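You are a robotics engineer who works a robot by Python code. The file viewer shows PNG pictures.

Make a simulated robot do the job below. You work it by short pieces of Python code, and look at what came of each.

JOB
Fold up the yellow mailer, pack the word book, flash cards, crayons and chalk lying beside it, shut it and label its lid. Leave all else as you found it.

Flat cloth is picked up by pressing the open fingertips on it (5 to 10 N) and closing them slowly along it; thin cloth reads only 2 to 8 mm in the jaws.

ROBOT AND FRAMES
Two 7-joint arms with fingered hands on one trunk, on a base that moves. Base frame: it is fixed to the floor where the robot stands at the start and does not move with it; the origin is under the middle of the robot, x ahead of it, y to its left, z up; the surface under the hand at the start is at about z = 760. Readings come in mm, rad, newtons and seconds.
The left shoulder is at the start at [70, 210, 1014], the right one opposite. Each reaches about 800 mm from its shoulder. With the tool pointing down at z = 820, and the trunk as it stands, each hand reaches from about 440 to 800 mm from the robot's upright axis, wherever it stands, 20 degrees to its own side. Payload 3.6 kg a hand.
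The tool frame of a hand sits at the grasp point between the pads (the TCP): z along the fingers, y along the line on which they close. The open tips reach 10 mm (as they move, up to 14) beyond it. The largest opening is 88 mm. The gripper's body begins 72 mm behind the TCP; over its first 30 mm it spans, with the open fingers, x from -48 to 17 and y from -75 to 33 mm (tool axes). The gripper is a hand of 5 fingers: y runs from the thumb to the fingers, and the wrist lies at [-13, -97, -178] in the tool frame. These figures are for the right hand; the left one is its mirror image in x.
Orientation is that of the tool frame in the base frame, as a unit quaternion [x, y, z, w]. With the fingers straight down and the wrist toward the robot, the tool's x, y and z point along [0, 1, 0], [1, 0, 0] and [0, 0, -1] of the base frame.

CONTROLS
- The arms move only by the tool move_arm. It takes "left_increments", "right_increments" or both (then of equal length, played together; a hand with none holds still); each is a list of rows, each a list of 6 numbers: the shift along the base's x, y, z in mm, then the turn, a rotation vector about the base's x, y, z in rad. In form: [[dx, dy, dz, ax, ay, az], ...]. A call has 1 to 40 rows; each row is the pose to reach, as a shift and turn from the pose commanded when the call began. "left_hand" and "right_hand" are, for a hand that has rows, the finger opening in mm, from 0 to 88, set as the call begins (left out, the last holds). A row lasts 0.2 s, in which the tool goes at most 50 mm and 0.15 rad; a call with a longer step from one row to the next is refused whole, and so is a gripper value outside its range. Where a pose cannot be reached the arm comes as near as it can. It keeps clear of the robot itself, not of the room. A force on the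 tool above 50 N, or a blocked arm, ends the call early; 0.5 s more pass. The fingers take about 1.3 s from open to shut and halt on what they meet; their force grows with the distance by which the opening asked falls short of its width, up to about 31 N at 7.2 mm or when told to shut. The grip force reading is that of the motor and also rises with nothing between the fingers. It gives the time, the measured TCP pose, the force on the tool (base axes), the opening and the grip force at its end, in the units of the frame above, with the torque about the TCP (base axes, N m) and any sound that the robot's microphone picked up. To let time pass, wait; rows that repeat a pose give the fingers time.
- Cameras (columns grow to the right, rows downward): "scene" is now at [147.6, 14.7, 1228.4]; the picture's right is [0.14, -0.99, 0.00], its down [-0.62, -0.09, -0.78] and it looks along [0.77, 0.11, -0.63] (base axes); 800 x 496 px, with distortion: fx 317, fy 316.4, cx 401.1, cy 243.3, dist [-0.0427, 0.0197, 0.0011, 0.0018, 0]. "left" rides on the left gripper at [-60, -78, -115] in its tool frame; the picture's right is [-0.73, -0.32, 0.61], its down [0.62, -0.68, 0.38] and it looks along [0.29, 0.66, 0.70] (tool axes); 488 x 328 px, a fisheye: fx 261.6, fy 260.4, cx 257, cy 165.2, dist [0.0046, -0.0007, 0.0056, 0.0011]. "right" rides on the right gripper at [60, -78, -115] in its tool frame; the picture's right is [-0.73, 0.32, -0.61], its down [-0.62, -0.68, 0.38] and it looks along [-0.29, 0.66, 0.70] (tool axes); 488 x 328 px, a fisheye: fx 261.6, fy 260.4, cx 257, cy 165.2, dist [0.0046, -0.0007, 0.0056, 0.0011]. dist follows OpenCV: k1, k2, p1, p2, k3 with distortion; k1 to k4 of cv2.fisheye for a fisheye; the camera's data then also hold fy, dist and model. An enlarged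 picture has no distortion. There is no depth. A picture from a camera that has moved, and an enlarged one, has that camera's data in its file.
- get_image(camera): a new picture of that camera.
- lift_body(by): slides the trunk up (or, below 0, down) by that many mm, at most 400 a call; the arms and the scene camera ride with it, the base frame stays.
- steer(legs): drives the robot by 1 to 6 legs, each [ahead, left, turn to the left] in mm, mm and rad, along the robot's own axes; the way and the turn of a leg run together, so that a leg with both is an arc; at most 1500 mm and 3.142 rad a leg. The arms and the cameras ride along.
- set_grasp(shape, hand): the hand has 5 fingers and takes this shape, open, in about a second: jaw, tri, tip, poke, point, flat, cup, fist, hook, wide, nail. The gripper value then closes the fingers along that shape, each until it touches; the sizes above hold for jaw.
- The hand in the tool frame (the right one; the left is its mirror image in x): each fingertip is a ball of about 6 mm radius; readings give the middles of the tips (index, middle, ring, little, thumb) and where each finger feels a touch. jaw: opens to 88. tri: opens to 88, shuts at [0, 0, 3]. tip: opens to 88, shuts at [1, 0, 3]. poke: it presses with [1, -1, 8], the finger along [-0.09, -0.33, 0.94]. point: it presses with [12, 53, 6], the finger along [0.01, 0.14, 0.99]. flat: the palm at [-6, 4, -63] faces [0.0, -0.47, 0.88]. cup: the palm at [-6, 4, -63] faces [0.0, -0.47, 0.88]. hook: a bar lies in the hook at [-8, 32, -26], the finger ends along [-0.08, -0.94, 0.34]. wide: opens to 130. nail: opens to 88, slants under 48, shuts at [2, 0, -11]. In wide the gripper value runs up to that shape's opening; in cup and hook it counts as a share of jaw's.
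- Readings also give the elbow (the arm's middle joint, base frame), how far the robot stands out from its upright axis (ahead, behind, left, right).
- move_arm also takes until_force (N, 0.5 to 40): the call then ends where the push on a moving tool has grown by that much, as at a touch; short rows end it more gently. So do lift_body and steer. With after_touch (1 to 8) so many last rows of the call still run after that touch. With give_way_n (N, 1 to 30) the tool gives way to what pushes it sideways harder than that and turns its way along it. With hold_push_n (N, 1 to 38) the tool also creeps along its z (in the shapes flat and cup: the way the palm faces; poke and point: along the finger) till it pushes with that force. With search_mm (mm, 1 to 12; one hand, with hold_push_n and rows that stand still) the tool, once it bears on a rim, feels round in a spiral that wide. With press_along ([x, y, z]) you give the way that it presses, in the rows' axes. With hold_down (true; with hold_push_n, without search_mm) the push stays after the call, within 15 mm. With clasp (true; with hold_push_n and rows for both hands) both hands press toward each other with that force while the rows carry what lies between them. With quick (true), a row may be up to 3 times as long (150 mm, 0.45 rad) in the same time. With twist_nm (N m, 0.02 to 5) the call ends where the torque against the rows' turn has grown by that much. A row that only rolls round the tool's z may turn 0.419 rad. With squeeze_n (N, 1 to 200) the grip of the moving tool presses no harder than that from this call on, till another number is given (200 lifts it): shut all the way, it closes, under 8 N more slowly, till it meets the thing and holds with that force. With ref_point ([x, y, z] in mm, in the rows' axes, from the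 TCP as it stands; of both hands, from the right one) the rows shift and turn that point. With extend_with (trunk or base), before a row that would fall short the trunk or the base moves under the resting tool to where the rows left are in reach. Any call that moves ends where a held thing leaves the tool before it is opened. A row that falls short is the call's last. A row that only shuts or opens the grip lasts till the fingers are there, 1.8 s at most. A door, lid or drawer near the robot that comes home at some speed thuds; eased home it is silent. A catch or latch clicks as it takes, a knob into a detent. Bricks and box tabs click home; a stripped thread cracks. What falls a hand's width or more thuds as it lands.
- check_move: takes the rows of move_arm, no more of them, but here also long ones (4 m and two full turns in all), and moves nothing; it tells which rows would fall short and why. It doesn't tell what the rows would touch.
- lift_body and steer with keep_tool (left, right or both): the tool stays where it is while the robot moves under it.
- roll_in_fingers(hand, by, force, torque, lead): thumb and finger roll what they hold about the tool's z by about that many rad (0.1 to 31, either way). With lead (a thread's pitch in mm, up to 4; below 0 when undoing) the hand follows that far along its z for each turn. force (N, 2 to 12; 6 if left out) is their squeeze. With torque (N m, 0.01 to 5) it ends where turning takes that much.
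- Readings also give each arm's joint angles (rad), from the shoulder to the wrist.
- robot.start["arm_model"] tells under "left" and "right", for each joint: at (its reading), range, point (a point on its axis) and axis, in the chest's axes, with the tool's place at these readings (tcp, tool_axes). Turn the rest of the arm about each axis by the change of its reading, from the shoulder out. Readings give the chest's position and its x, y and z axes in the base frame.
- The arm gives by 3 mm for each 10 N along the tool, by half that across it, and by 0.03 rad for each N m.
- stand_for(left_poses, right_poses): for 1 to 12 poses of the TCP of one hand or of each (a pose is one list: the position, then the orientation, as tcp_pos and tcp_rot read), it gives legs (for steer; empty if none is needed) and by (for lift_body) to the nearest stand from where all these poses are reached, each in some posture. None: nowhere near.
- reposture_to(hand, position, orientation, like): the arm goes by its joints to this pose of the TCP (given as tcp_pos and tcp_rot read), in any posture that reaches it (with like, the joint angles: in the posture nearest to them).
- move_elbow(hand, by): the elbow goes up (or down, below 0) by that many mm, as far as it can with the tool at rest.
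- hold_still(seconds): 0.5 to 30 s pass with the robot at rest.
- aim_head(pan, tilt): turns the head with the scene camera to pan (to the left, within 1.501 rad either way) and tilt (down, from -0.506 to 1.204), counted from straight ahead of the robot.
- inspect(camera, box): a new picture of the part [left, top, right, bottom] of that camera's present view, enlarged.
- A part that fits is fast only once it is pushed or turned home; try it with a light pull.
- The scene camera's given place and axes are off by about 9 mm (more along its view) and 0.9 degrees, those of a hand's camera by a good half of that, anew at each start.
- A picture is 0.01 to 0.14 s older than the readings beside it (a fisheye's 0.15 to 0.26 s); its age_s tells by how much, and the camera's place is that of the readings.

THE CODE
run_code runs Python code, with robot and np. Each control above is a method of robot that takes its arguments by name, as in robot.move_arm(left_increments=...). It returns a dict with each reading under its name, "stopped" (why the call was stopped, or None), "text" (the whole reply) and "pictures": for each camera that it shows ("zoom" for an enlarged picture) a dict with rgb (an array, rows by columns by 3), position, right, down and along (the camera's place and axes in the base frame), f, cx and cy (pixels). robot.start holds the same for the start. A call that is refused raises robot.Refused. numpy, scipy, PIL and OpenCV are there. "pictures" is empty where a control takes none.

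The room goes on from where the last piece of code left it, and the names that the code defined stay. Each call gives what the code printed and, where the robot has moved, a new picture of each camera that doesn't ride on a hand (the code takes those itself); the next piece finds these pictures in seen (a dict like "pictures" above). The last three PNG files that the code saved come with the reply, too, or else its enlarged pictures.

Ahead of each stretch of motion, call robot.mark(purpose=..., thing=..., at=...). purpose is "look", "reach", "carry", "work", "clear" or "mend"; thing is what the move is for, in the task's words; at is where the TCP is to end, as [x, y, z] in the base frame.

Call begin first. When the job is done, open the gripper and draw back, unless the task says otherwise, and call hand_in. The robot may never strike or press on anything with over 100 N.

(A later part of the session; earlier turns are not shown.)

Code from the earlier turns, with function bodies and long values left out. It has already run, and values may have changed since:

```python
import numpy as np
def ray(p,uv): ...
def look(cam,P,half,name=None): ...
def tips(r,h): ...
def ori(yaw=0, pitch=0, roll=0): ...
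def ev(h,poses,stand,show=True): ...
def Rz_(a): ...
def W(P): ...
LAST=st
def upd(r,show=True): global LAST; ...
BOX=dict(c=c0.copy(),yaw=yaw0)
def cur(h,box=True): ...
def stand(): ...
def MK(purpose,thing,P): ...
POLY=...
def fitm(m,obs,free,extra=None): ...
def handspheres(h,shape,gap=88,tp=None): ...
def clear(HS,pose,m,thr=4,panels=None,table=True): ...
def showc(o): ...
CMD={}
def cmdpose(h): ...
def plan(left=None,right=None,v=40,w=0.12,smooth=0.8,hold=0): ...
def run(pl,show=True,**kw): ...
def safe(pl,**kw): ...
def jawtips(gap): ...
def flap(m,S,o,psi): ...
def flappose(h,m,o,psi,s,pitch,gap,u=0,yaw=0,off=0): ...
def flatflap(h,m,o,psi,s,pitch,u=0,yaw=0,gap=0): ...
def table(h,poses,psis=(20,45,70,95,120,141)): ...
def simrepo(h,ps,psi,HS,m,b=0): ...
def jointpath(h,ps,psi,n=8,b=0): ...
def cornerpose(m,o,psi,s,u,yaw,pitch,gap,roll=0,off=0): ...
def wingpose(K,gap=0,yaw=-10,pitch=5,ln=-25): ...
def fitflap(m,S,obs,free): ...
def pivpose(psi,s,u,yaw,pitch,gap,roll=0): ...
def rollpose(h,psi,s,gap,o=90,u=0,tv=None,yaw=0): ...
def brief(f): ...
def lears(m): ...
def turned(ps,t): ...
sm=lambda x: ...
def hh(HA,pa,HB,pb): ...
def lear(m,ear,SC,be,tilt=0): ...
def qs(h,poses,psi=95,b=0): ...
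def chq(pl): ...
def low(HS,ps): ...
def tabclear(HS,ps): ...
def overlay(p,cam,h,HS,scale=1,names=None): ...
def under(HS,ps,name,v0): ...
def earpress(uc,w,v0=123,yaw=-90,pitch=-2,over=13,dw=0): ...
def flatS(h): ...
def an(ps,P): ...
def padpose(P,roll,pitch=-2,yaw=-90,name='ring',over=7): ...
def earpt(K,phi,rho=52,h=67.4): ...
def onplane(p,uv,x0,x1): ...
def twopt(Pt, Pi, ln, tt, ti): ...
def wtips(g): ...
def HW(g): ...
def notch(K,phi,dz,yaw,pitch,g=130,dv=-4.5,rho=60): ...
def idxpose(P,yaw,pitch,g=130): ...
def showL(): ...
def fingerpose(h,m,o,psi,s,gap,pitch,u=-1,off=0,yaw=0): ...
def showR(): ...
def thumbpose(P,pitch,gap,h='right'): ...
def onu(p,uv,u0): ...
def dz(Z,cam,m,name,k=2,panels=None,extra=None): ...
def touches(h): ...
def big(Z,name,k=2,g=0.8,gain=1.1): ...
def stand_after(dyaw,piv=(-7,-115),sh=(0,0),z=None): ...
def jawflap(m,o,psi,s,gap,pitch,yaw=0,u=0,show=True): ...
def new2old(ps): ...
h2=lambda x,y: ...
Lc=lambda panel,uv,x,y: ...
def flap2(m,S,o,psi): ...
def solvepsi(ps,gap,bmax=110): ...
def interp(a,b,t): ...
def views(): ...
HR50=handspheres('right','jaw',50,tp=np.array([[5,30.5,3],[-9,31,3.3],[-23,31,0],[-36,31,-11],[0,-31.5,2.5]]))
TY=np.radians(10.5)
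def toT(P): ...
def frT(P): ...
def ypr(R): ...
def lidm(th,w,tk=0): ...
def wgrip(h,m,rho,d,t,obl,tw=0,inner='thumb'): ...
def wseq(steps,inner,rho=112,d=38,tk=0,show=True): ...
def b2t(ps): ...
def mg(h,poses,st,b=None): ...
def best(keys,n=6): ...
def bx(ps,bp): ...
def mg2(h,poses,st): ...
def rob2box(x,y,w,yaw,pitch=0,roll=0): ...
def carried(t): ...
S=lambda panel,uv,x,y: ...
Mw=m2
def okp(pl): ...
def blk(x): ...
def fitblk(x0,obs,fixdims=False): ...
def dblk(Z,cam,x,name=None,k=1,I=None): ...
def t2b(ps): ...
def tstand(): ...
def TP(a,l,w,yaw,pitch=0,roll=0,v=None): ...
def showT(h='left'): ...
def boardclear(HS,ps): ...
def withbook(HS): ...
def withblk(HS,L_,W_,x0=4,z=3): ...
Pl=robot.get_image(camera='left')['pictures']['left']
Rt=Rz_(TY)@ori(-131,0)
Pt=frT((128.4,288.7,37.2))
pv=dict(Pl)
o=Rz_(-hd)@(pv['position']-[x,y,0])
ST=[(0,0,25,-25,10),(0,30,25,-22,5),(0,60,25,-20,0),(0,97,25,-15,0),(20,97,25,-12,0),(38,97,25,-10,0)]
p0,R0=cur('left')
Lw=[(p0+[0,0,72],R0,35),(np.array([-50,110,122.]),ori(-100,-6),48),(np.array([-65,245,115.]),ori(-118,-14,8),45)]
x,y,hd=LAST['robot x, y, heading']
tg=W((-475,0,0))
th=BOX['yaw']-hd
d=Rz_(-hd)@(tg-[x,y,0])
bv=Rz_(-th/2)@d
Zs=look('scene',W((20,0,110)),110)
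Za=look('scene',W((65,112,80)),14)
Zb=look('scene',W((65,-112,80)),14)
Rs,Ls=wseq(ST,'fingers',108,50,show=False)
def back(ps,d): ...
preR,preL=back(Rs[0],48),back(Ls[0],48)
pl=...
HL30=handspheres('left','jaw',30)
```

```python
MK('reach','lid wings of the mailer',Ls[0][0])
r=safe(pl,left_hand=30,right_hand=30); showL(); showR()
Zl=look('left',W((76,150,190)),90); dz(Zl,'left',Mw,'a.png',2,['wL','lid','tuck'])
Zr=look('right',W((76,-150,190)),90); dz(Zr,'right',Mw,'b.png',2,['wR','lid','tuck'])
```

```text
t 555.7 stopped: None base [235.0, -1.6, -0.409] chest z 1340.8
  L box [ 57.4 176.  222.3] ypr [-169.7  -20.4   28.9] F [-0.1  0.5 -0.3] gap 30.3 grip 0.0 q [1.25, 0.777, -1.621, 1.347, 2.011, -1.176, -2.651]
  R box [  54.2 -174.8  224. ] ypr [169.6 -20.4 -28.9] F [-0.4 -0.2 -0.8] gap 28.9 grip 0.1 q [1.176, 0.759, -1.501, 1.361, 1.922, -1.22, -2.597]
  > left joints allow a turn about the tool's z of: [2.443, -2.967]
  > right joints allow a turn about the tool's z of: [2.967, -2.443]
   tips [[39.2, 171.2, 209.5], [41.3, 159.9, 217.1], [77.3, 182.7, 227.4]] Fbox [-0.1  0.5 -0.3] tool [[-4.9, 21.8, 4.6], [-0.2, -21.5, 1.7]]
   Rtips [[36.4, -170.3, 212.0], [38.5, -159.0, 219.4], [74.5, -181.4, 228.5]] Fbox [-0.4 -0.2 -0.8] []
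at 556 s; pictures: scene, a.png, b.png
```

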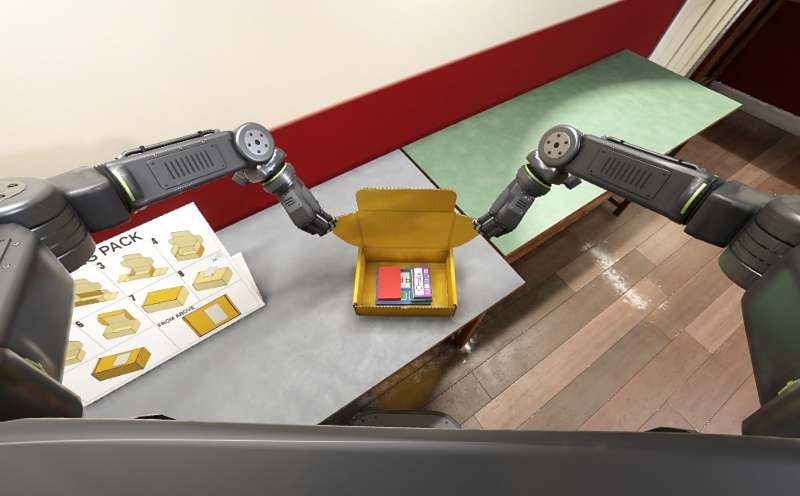

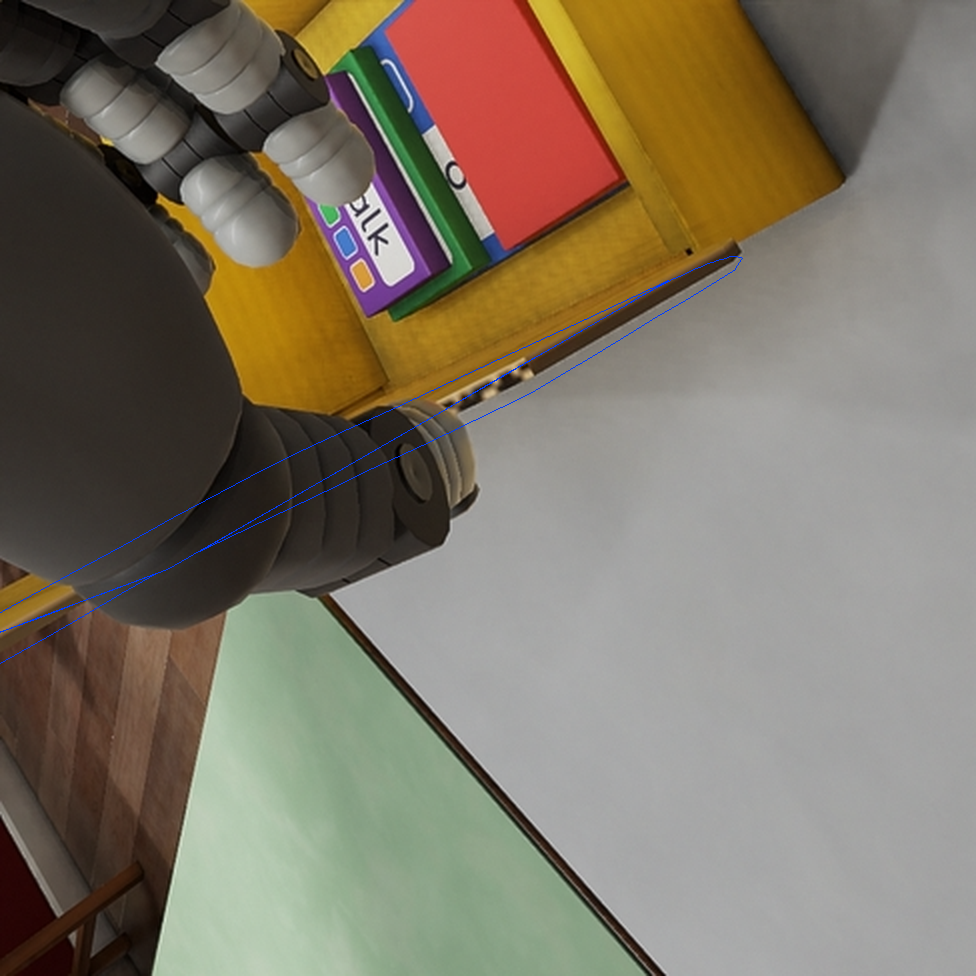

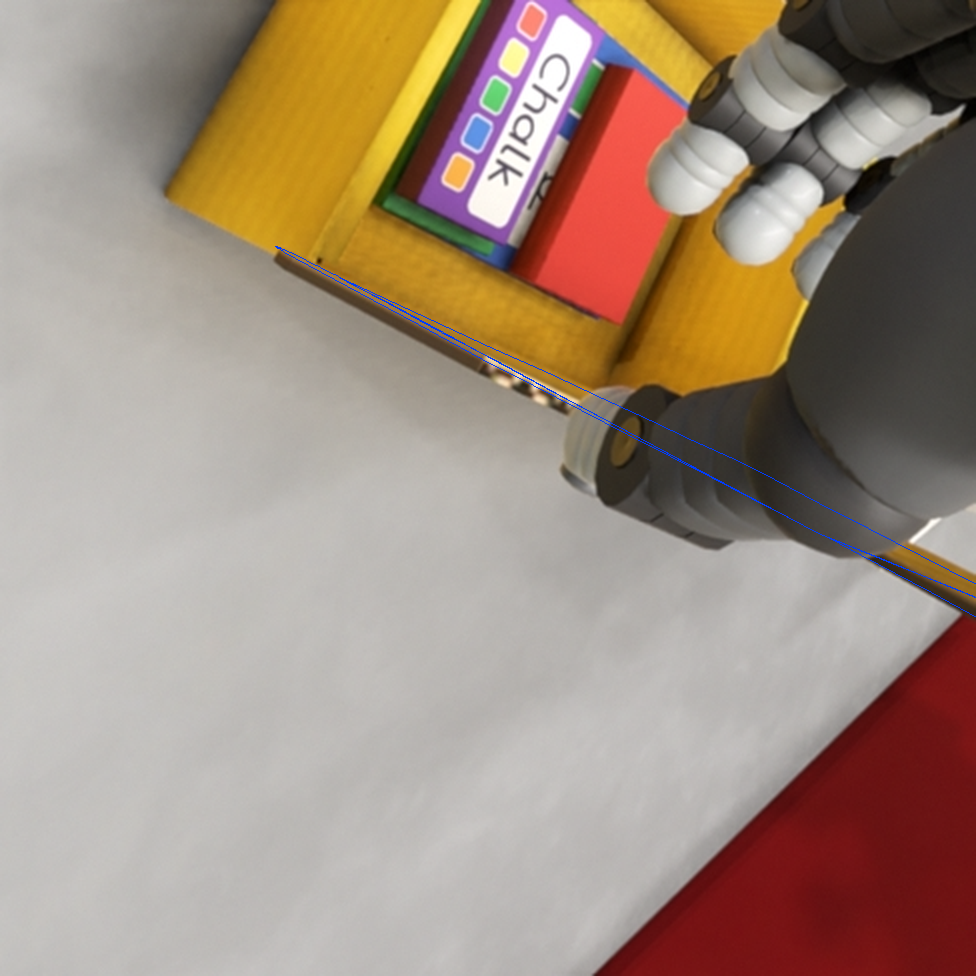

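```python
CMD['left']=None; CMD['right']=None
gL=(Ls[0][0]+[-1.5,0,0],Ls[0][1]); gR=Rs[0]
pl=plan(left=[(gL[0]+[0,15,32],gL[1],10),gL+(14,)],right=[(gR[0]+[0,-15,32],gR[1],10),gR+(14,)],smooth=0.5,hold=1)
print([showc(clear(HL30,a,Mw,5)) for a in pl['left']])
r=safe(pl); showL(); showR()
Zl=look('left',W((76,150,185)),80); dz(Zl,'left',Mw,'a.png',2,['wL','lid','tuck'])
Zs=look('scene',W((76,0,190)),110); big(Zs,'b.png',1,1,1)
```

```text
['', '', '', '', '', '', 'thumb/wL:4.9', 'thumb/wL:4.9']
t 557.5 stopped: None base [235.0, -1.6, -0.409] chest z 1340.6
  L box [ 73.2 159.4 184.2] ypr [-169.7  -20.4   28.9] F [-0.6 -0.1 -0.6] gap 30.3 grip 0.0 q [1.178, 0.649, -1.604, 1.164, 2.002, -1.161, -2.723]
  R box [  76.2 -157.6  183.6] ypr [169.6 -20.4 -28.9] F [0.1 0.5 0.1] gap 28.9 grip 0.1 q [1.136, 0.614, -1.52, 1.138, 1.936, -1.197, -2.698]
  > left joints allow a turn about the tool's z of: [2.618, -3.142]
  > right joints allow a turn about the tool's z of: [3.142, -2.618]
   tips [[54.9, 154.6, 171.4], [57.0, 143.3, 179.0], [93.1, 166.1, 189.3]] Fbox [-0.6 -0.1 -0.6] tool [[-4.9, 21.8, 4.6], [-0.2, -21.5, 1.7]]
   Rtips [[58.4, -153.1, 171.6], [60.5, -141.8, 179.0], [96.5, -164.3, 188.1]] Fbox [0.1 0.5 0.1] []
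at 558 s; pictures: scene, a.png, b.png
```

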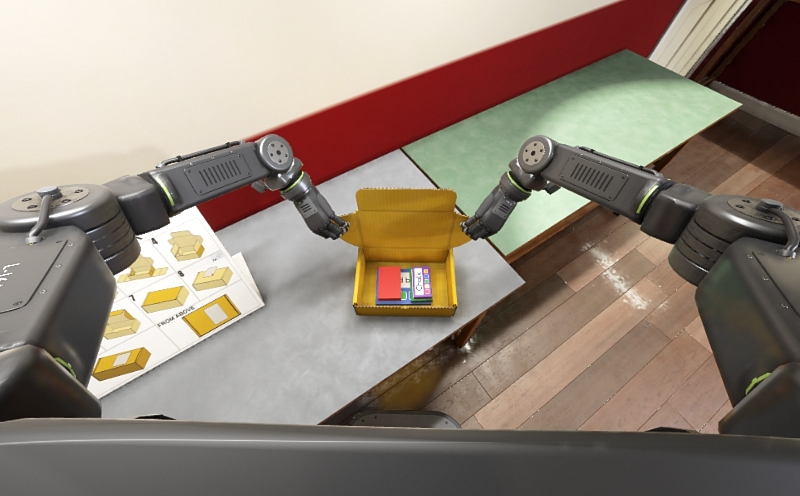

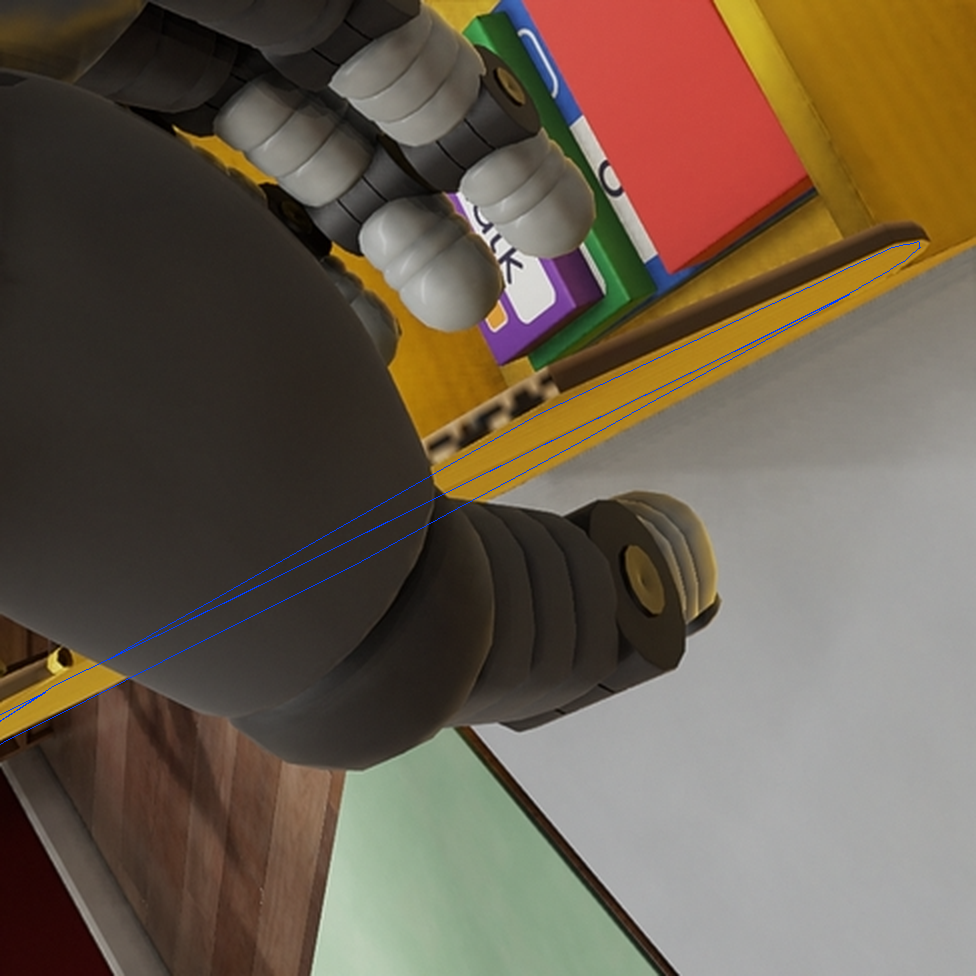

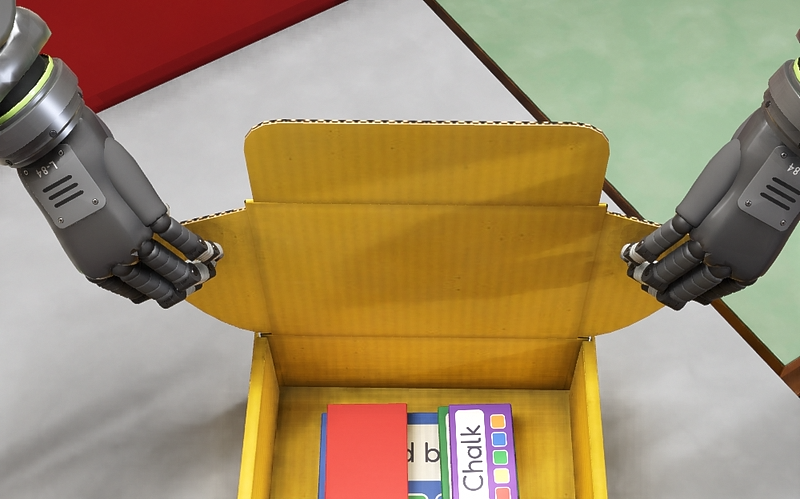

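```python
RHO,DD=105,47
Rs,Ls=wseq(ST,'fingers',RHO,DD,show=False); OFFL=np.array([-1.5,0,0]); OFFR=np.array([0.,0,0])
pl={'left':[(Ls[0][0]+OFFL,Ls[0][1])]*5,'right':[Rs[0]]*5}
r=run(pl,left_hand=0,right_hand=0,squeeze_n=28); print(touches('left'),touches('right'))
Zs=look('scene',W((76,0,190)),110); big(Zs,'b.png',1,1,1)
```

```text
t 559.1 stopped: None base [235.0, -1.6, -0.409] chest z 1343.0
  L box [ 72.4 154.8 181.4] ypr [-169.9  -20.4   28.9] F [ 0.3 -2.4  0.8] gap 1.0 grip 28.3 q [1.183, 0.632, -1.632, 1.148, 2.021, -1.141, -2.733]
  R box [  75.2 -156.2  179.7] ypr [169.7 -20.3 -28.6] F [-0.1  1.3  0. ] gap 0.2 grip 28.1 q [1.127, 0.606, -1.522, 1.131, 1.932, -1.19, -2.704]
  > left_mean force: [-0.21, -0.28, 0.08]
  > left_touch: [[-4.9, 1.1, 4.1], [9.9, 0.5, 4.5], [23.5, 0.9, 1.2], [36.2, -1.8, -9.0], [0.6, -2.8, -0.2]]
  > right_mean force: [0.06, 0.48, -0.04]
  > right_touch: [[4.0, 0.6, 4.8], [-10.9, 1.8, 6.1], [-22.8, 1.3, -0.1], [-35.9, -1.4, -8.7], [-1.1, -2.3, 0.8]]
  > left joints allow a turn about the tool's z of: [2.618, -3.142]
  > right joints allow a turn about the tool's z of: [3.142, -2.618]
[[72.4, 157.1, 175.3], [75.3, 144.4, 182.3], [75.7, 133.8, 191.5], [75.7, 127.7, 206.9], [74.9, 155.3, 182.7]] [[76.1, -157.6, 173.6], [77.9, -143.9, 179.4], [77.6, -136.1, 190.3], [78.5, -129.0, 204.5], [77.8, -155.7, 180.3]]
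at 559 s; pictures: scene, b.png
```

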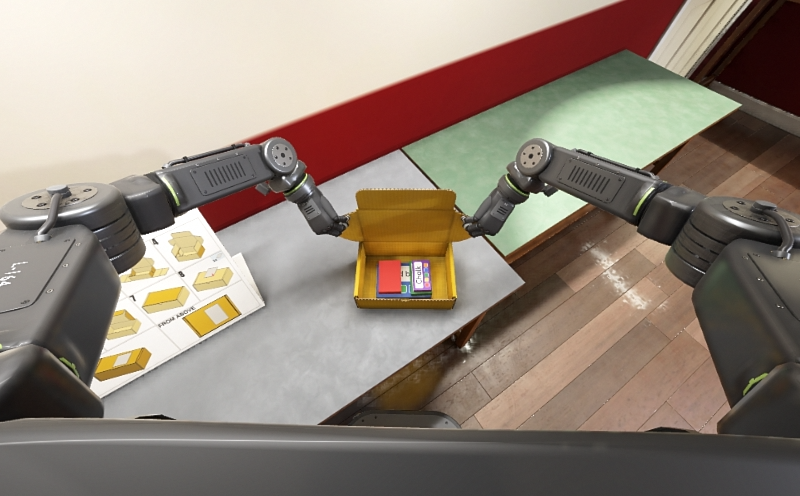

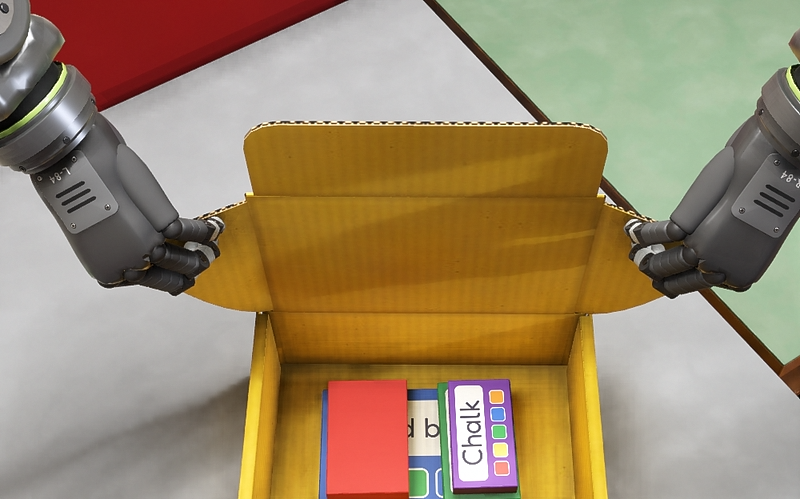

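```python
Z=look('scene',W((60,0,120)),150)
big(Z,'a.png',1); dz(Z,'scene',Mw,'b.png',k=2)
print(Z['rgb'].shape)
p=robot.get_image(camera='scene')['pictures']['scene']; big(p,'c.png',2)
print({k:v for k,v in POLY.items()})
```

```text
(499, 800, 3)
{'base': [(-76.5, -118.5), (76.5, -118.5), (76.5, 118.5), (-76.5, 118.5)], 'F': [(-76.5, -116), (-151.5, -116), (-151.5, -10), (-143, -6), (-143, 6), (-151.5, 10), (-151.5, 116), (-76.5, 116)], 'K': [(76.5, -116), (151.7, -116), (151.7, 116), (76.5, 116)], 'lid': [(151.7, -107.5), (301.5, -107.5), (301.5, 107.5), (151.7, 107.5)], 'tuck': [(301.5, -103), (350, -103), (365, -97), (371.5, -83), (371.5, 83), (365, 97), (350, 103), (301.5, 103)], 'eFL': [(-79.5, 116), (-79.5, 184), (-83, 187.7), (-133.5, 187.7), (-146.5, 163), (-149.5, 116)], 'eKL': [(80, 116), (80, 184), (84, 187.7), (134, 187.7), (146.7, 163), (149.5, 116)], 'wL': [(155, 107.5), (157, 120), (163, 131), (177, 146), (196, 161), (217, 173.5), (272.5, 173.5), (295, 107.5)], 'oL': [(-78, 118.5), (-78, 194), (78, 194), (78, 118.5)], 'bL': [(-74, 194), (-74, 200.5), (74, 200.5), (74, 194)], 'iL': [(-74, 200.5), (-71, 273.2), (71.5, 273.2), (74, 200.5)], 'eFR': [(-79.5, -116), (-79.5, -184), (-83, -187.7), (-133.5, -187.7), (-146.5, -163), (-149.5, -116)], 'eKR': [(80, -116), (80, -184), (84, -187.7), (134, -187.7), (146.7, -163), (149.5, -116)], 'wR': [(155, -107.5), (157, -120), (163, -131), (177, -146), (196, -161), (217, -173.5), (272.5, -173.5), (295, -107.5)], 'oR': [(-78, -118.5), (-78, -194), (78, -194), (78, -118.5)], 'bR': [(-74, -194), (-74, -200.5), (74, -200.5), (74, -194)], 'iR': [(-74, -200.5), (-71, -273.2), (71.5, -273.2), (74, -200.5)]}
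at 559 s; pictures: a.png, b.png, c.png
```

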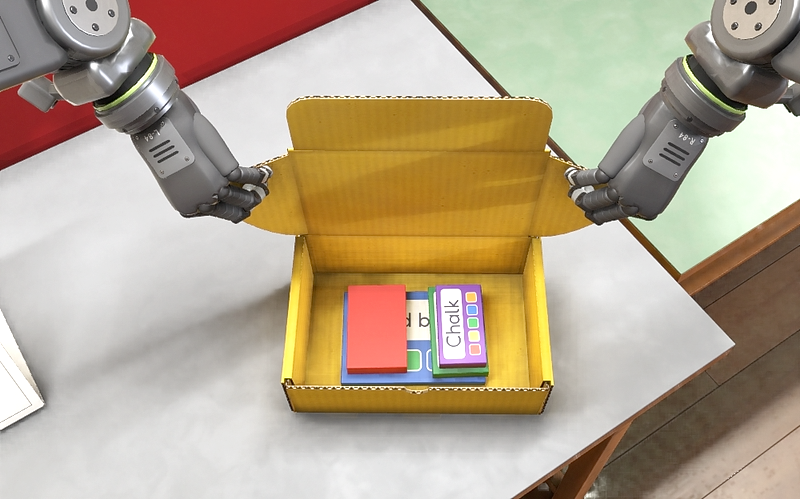

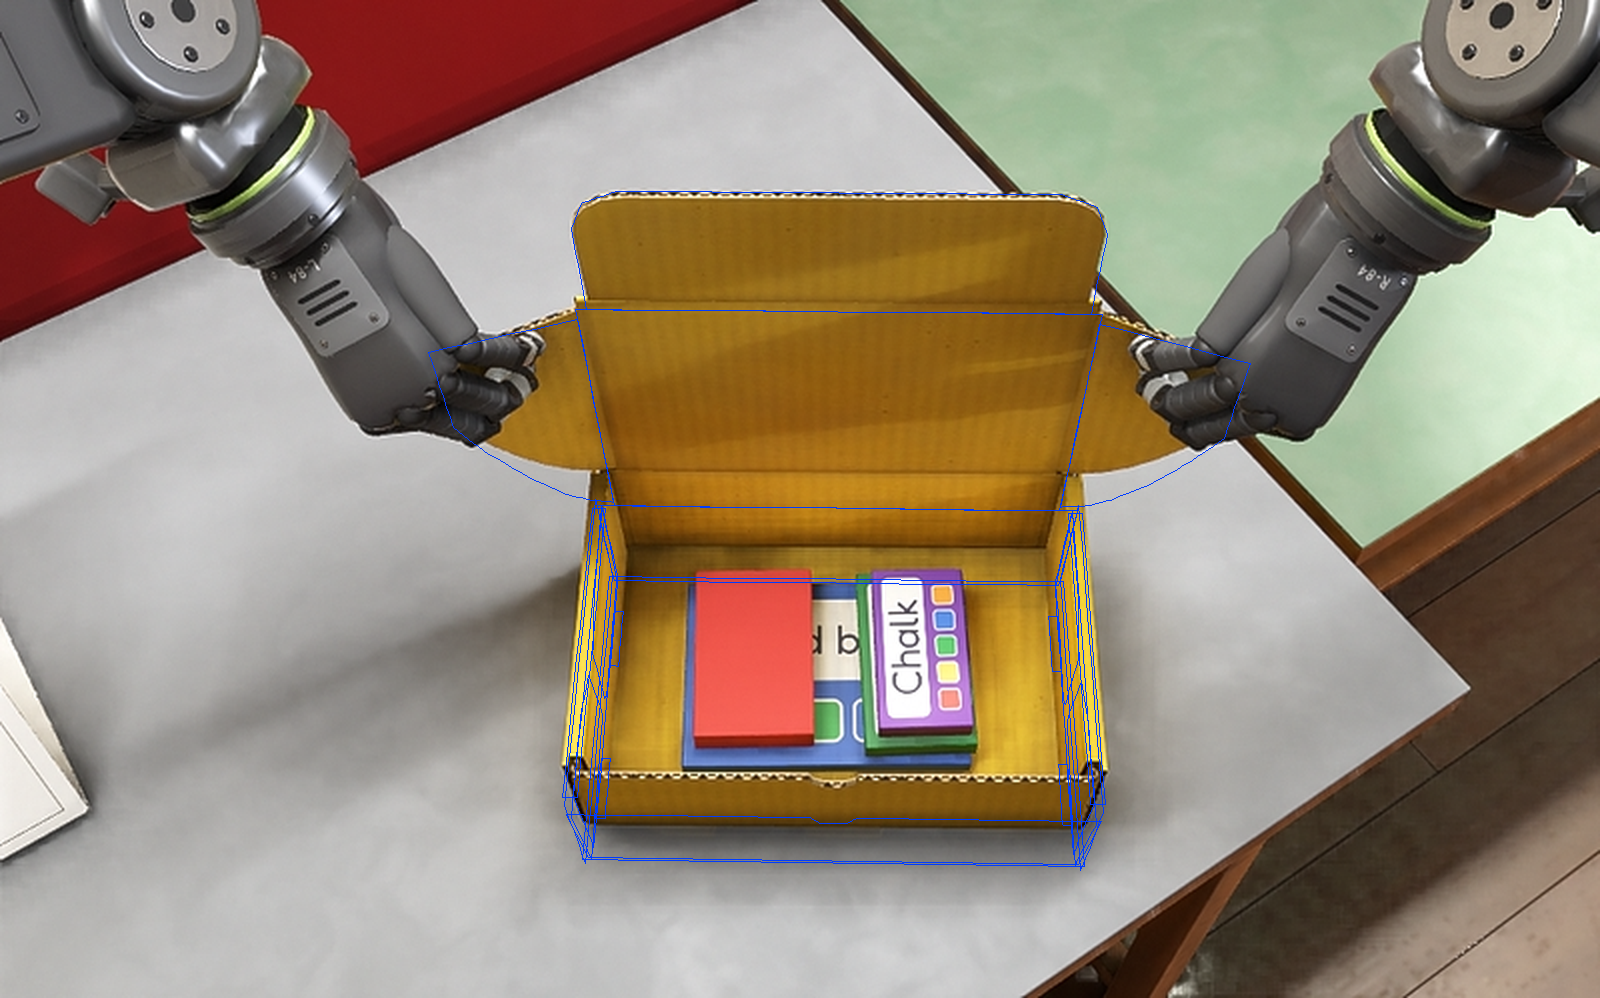

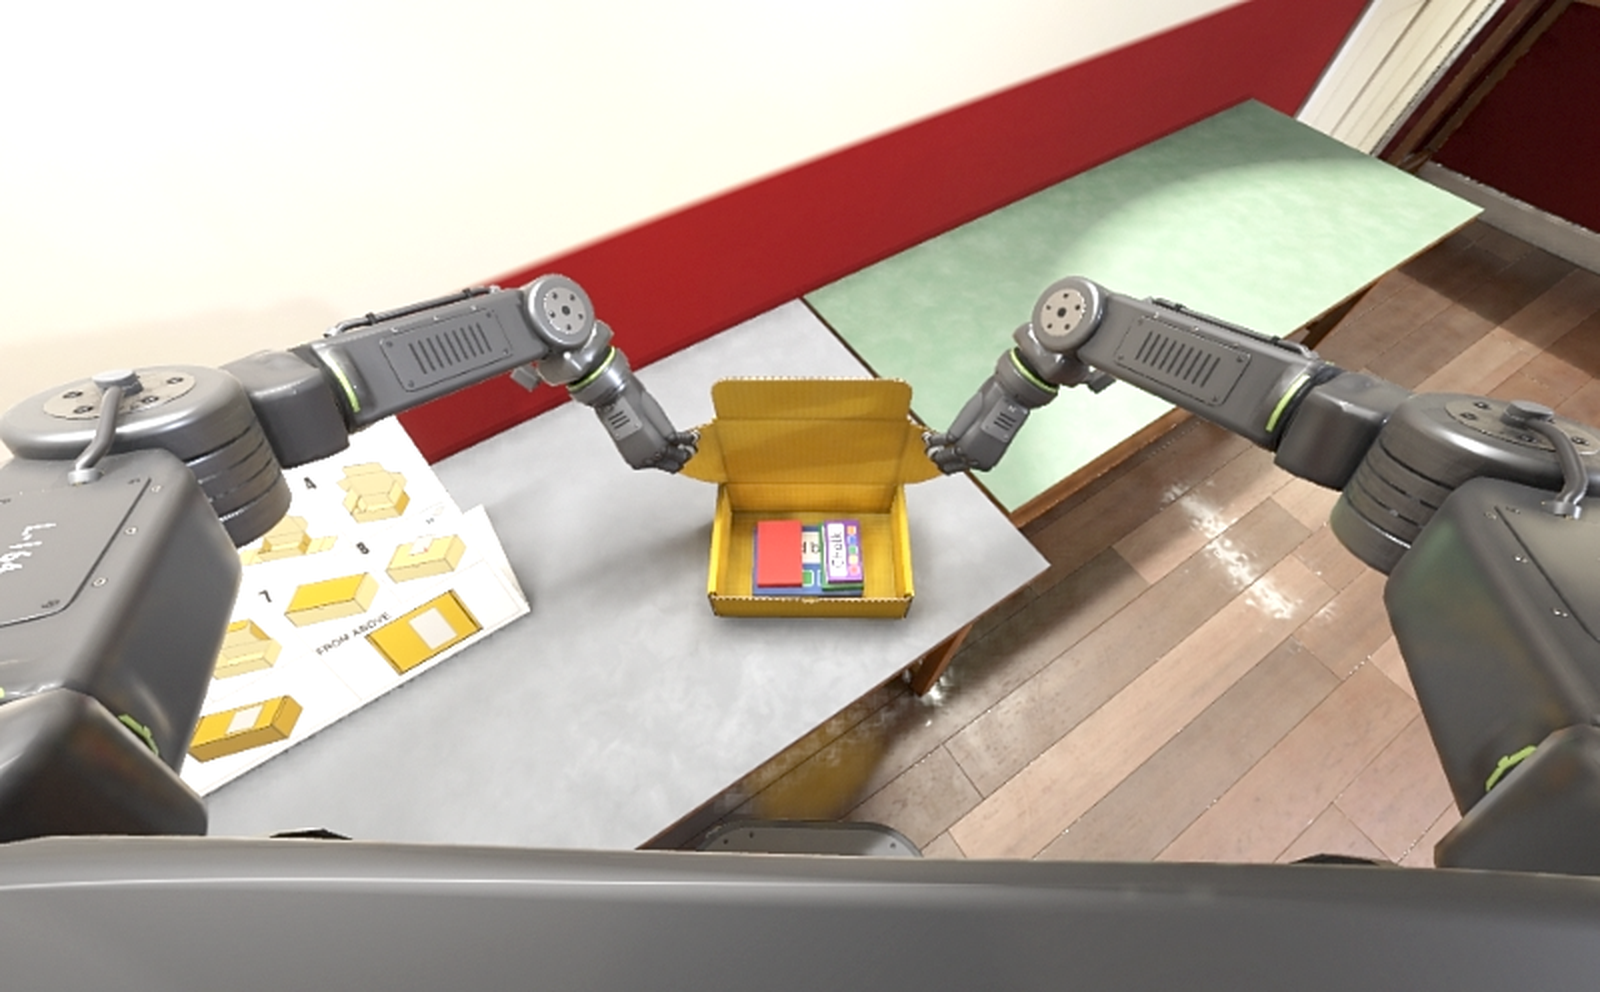

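```python
Z2=look('scene',W((20,0,70)),85); big(Z2,'a.png',2)
pl_=robot.get_image(camera='left')['pictures']['left']; pr_=robot.get_image(camera='right')['pictures']['right']
dz(pl_,'left',Mw,'b.png',k=3); dz(pr_,'right',Mw,'c.png',k=3)
```

```text
at 559 s; pictures: a.png, b.png, c.png
```

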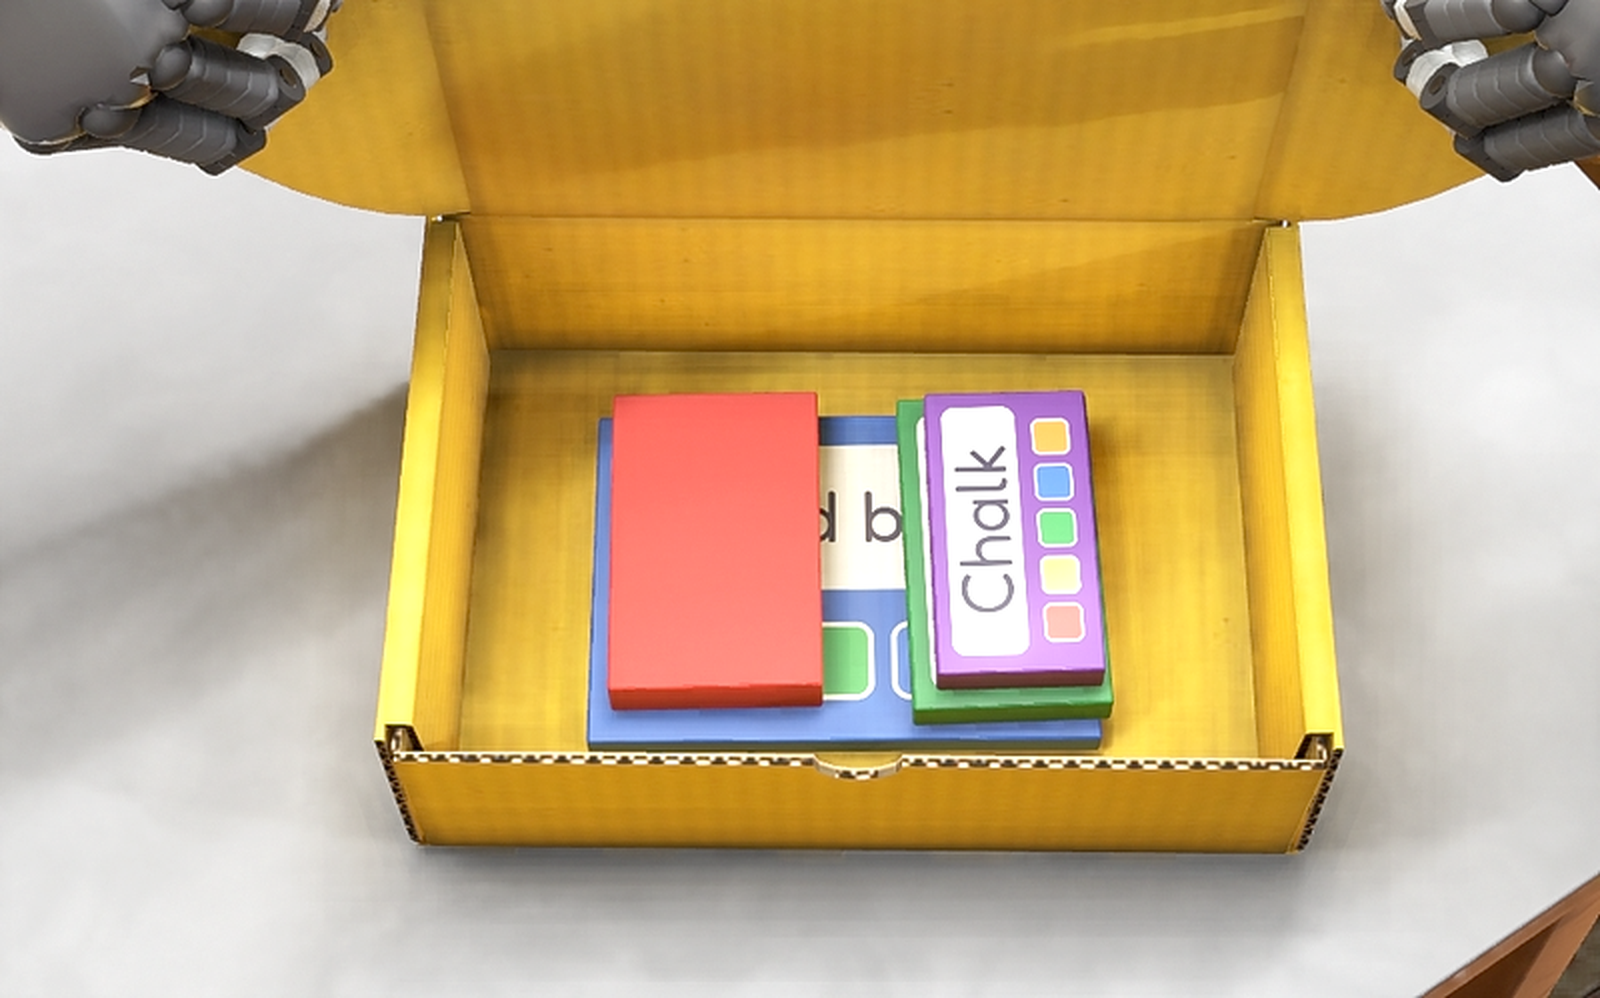

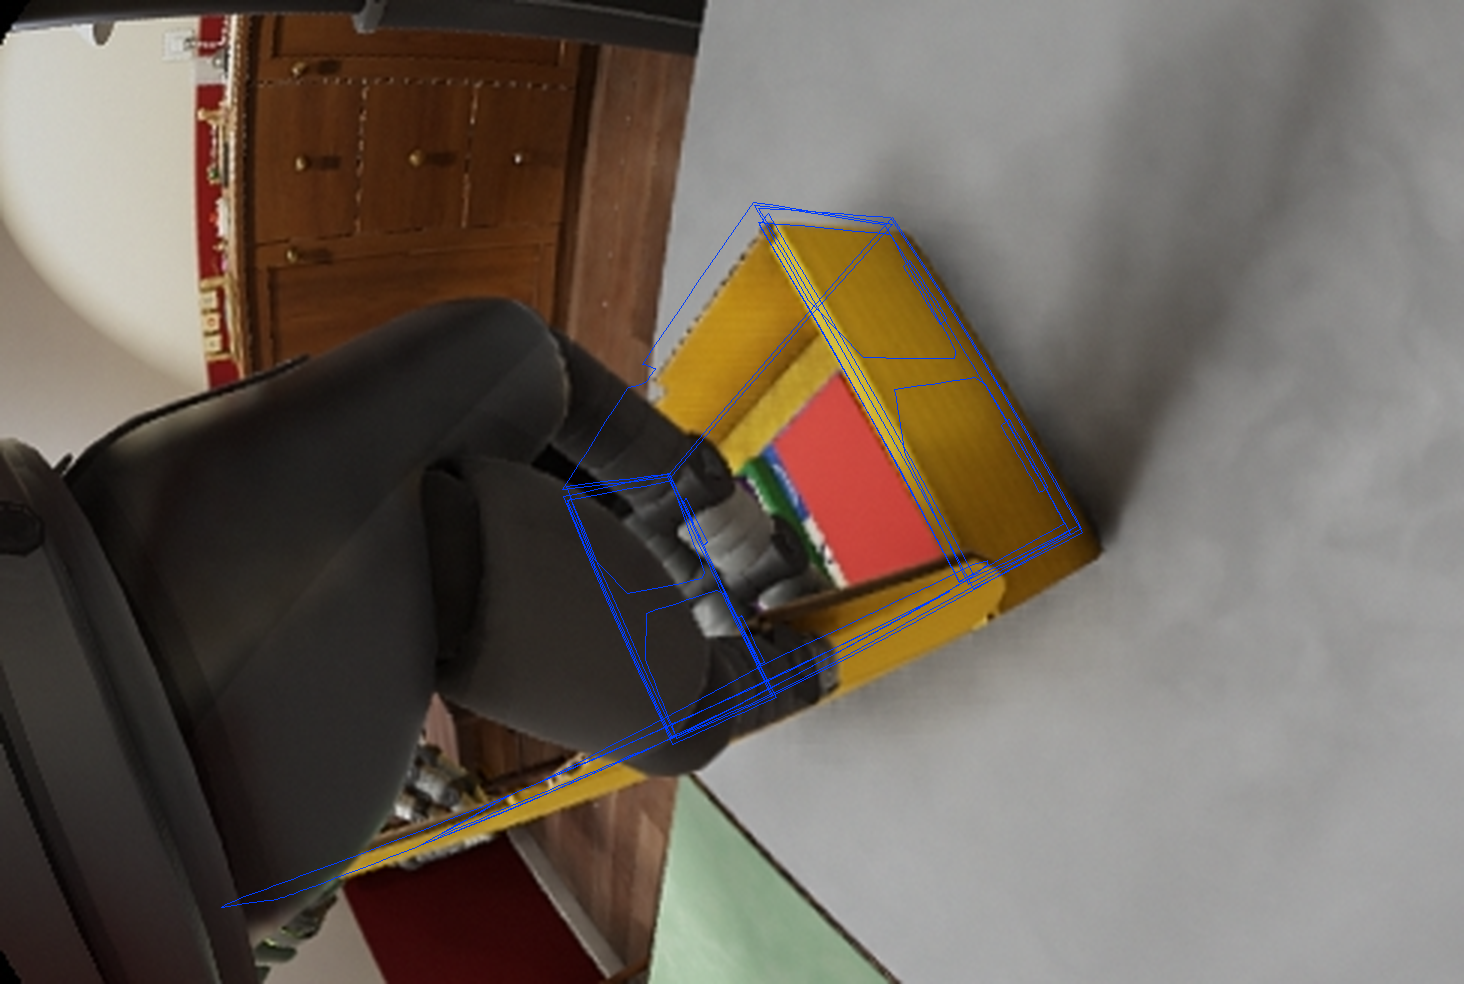

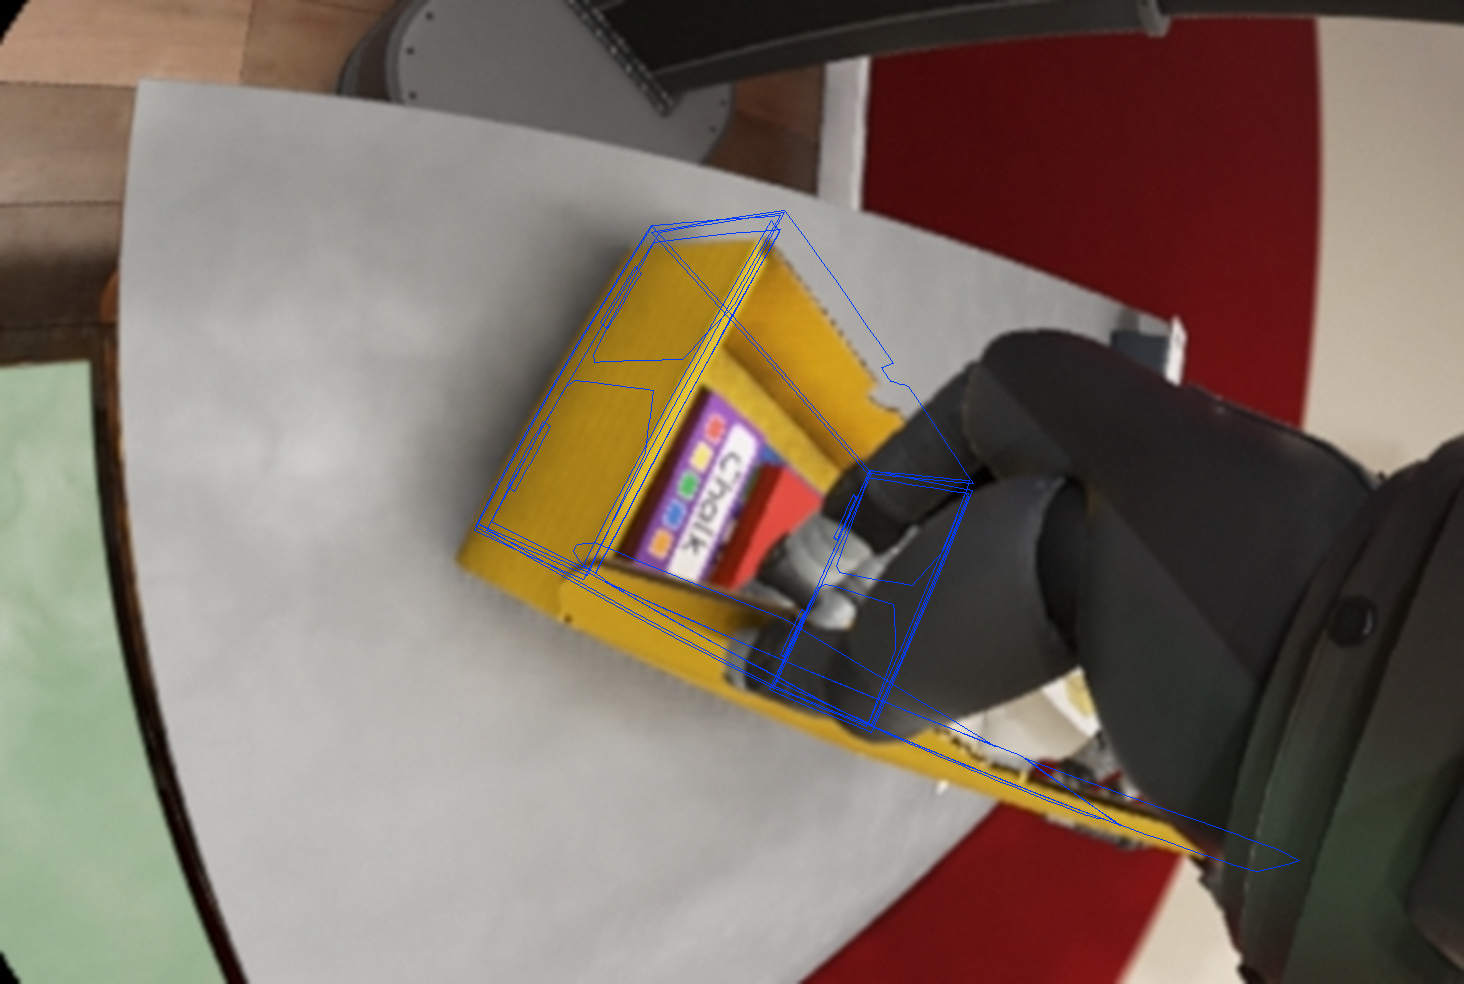

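```python
h3=lambda x,y:(np.array([x,y])+0.5)/3-0.5
obs=[('scene',Z2,'F',(-151.5,116,-1.5),h2(395,757)),('scene',Z2,'F',(-151.5,-116,-1.5),h2(1325,765)),
('scene',Z2,'lid',(151.7,107.5,0),h2(468,215)),('scene',Z2,'lid',(151.7,-107.5,0),h2(1262,220)),
('scene',Z2,'base',(75,109.5,0),h2(492,350)),('scene',Z2,'base',(75,-109.5,0),h2(1232,354)),
('scene',Z2,'base',(-78,118,-3),h2(420,845)),('scene',Z2,'base',(-78,-118,-3),h2(1298,853)),
('scene',Z,'lid',(301.5,107.5,0),h2(578,301)),('scene',Z,'lid',(301.5,-107.5,0),h2(1099,304)),
('scene',Z,'tuck',(371.5,83,-1.5),h2(612,194)),('scene',Z,'tuck',(371.5,-83,-1.5),h2(1068,197)),
('left',pl_,'base',(78,120,-3),h3(1103,549)),('right',pr_,'base',(78,-120,-3),h3(455,560)),
('left',pl_,'base',(-78,120,-3),h3(912,233)),('right',pr_,'base',(-78,-120,-3),h3(628,248))]
m1=fitm(Mw,obs,['u','v','yaw','lid','tuck','w','pitch'])
m1=fitm(Mw,obs,['u','v','yaw','lid','tuck'])
for h in('left','right'):
    print(h,np.round(tips(LAST,h),1))
m1['wL']=m1['wR']=15
dz(Z,'scene',m1,'a.png',k=2,panels=['lid','tuck','wL','wR','F','K'])
dz(pl_,'left',m1,'b.png',k=3,panels=['lid','wL','oL']); dz(pr_,'right',m1,'c.png',k=3,panels=['lid','wR','oR'])
```

```text
{'u': 16.7, 'v': -0.3, 'yaw': 0.4, 'lid': 5.2, 'tuck': 0.8, 'w': 4.3, 'pitch': 0.5} res mm [-1.9  0.8  2.   0.4  0.4  1.1 -2.2  0.7 -0.8  1.4  0.   1.3 -0.4  1.9  0.5  1.4 -1.5  0.1  1.1 -0.4  1.   0.4 -2.  -0.2  0.8  6.  -1.5  2.5 -2.2  3.2  2.2  0.4]
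{'u': 18.0, 'v': -0.3, 'yaw': 0.4, 'lid': 3.8, 'tuck': 1.3} res mm [-1.2  2.2  1.3  1.8  0.8  2.6 -2.6  2.2 -0.3  2.1 -0.5  2.   0.3  2.5 -0.3  2.  -0.9  0.2  0.4 -0.3  1.6  0.5 -2.6 -0.2  2.7  6.2 -3.5  2.7  1.4  4.4 -1.4  1.5]
left [[ 800.9  -75.3  937.5]
 [ 796.3  -86.5  944.2]
 [ 793.9  -97.   952.9]
 [ 790.9 -103.3  968.2]
 [ 809.6  -78.8  944.8]]
right [[ 679.2 -363.7  935. ]
 [ 684.1 -353.3  942.9]
 [ 689.1 -344.5  951.1]
 [ 691.5 -337.7  965.5]
 [ 687.  -368.5  941.6]]
at 559 s; pictures: a.png, b.png, c.png
```

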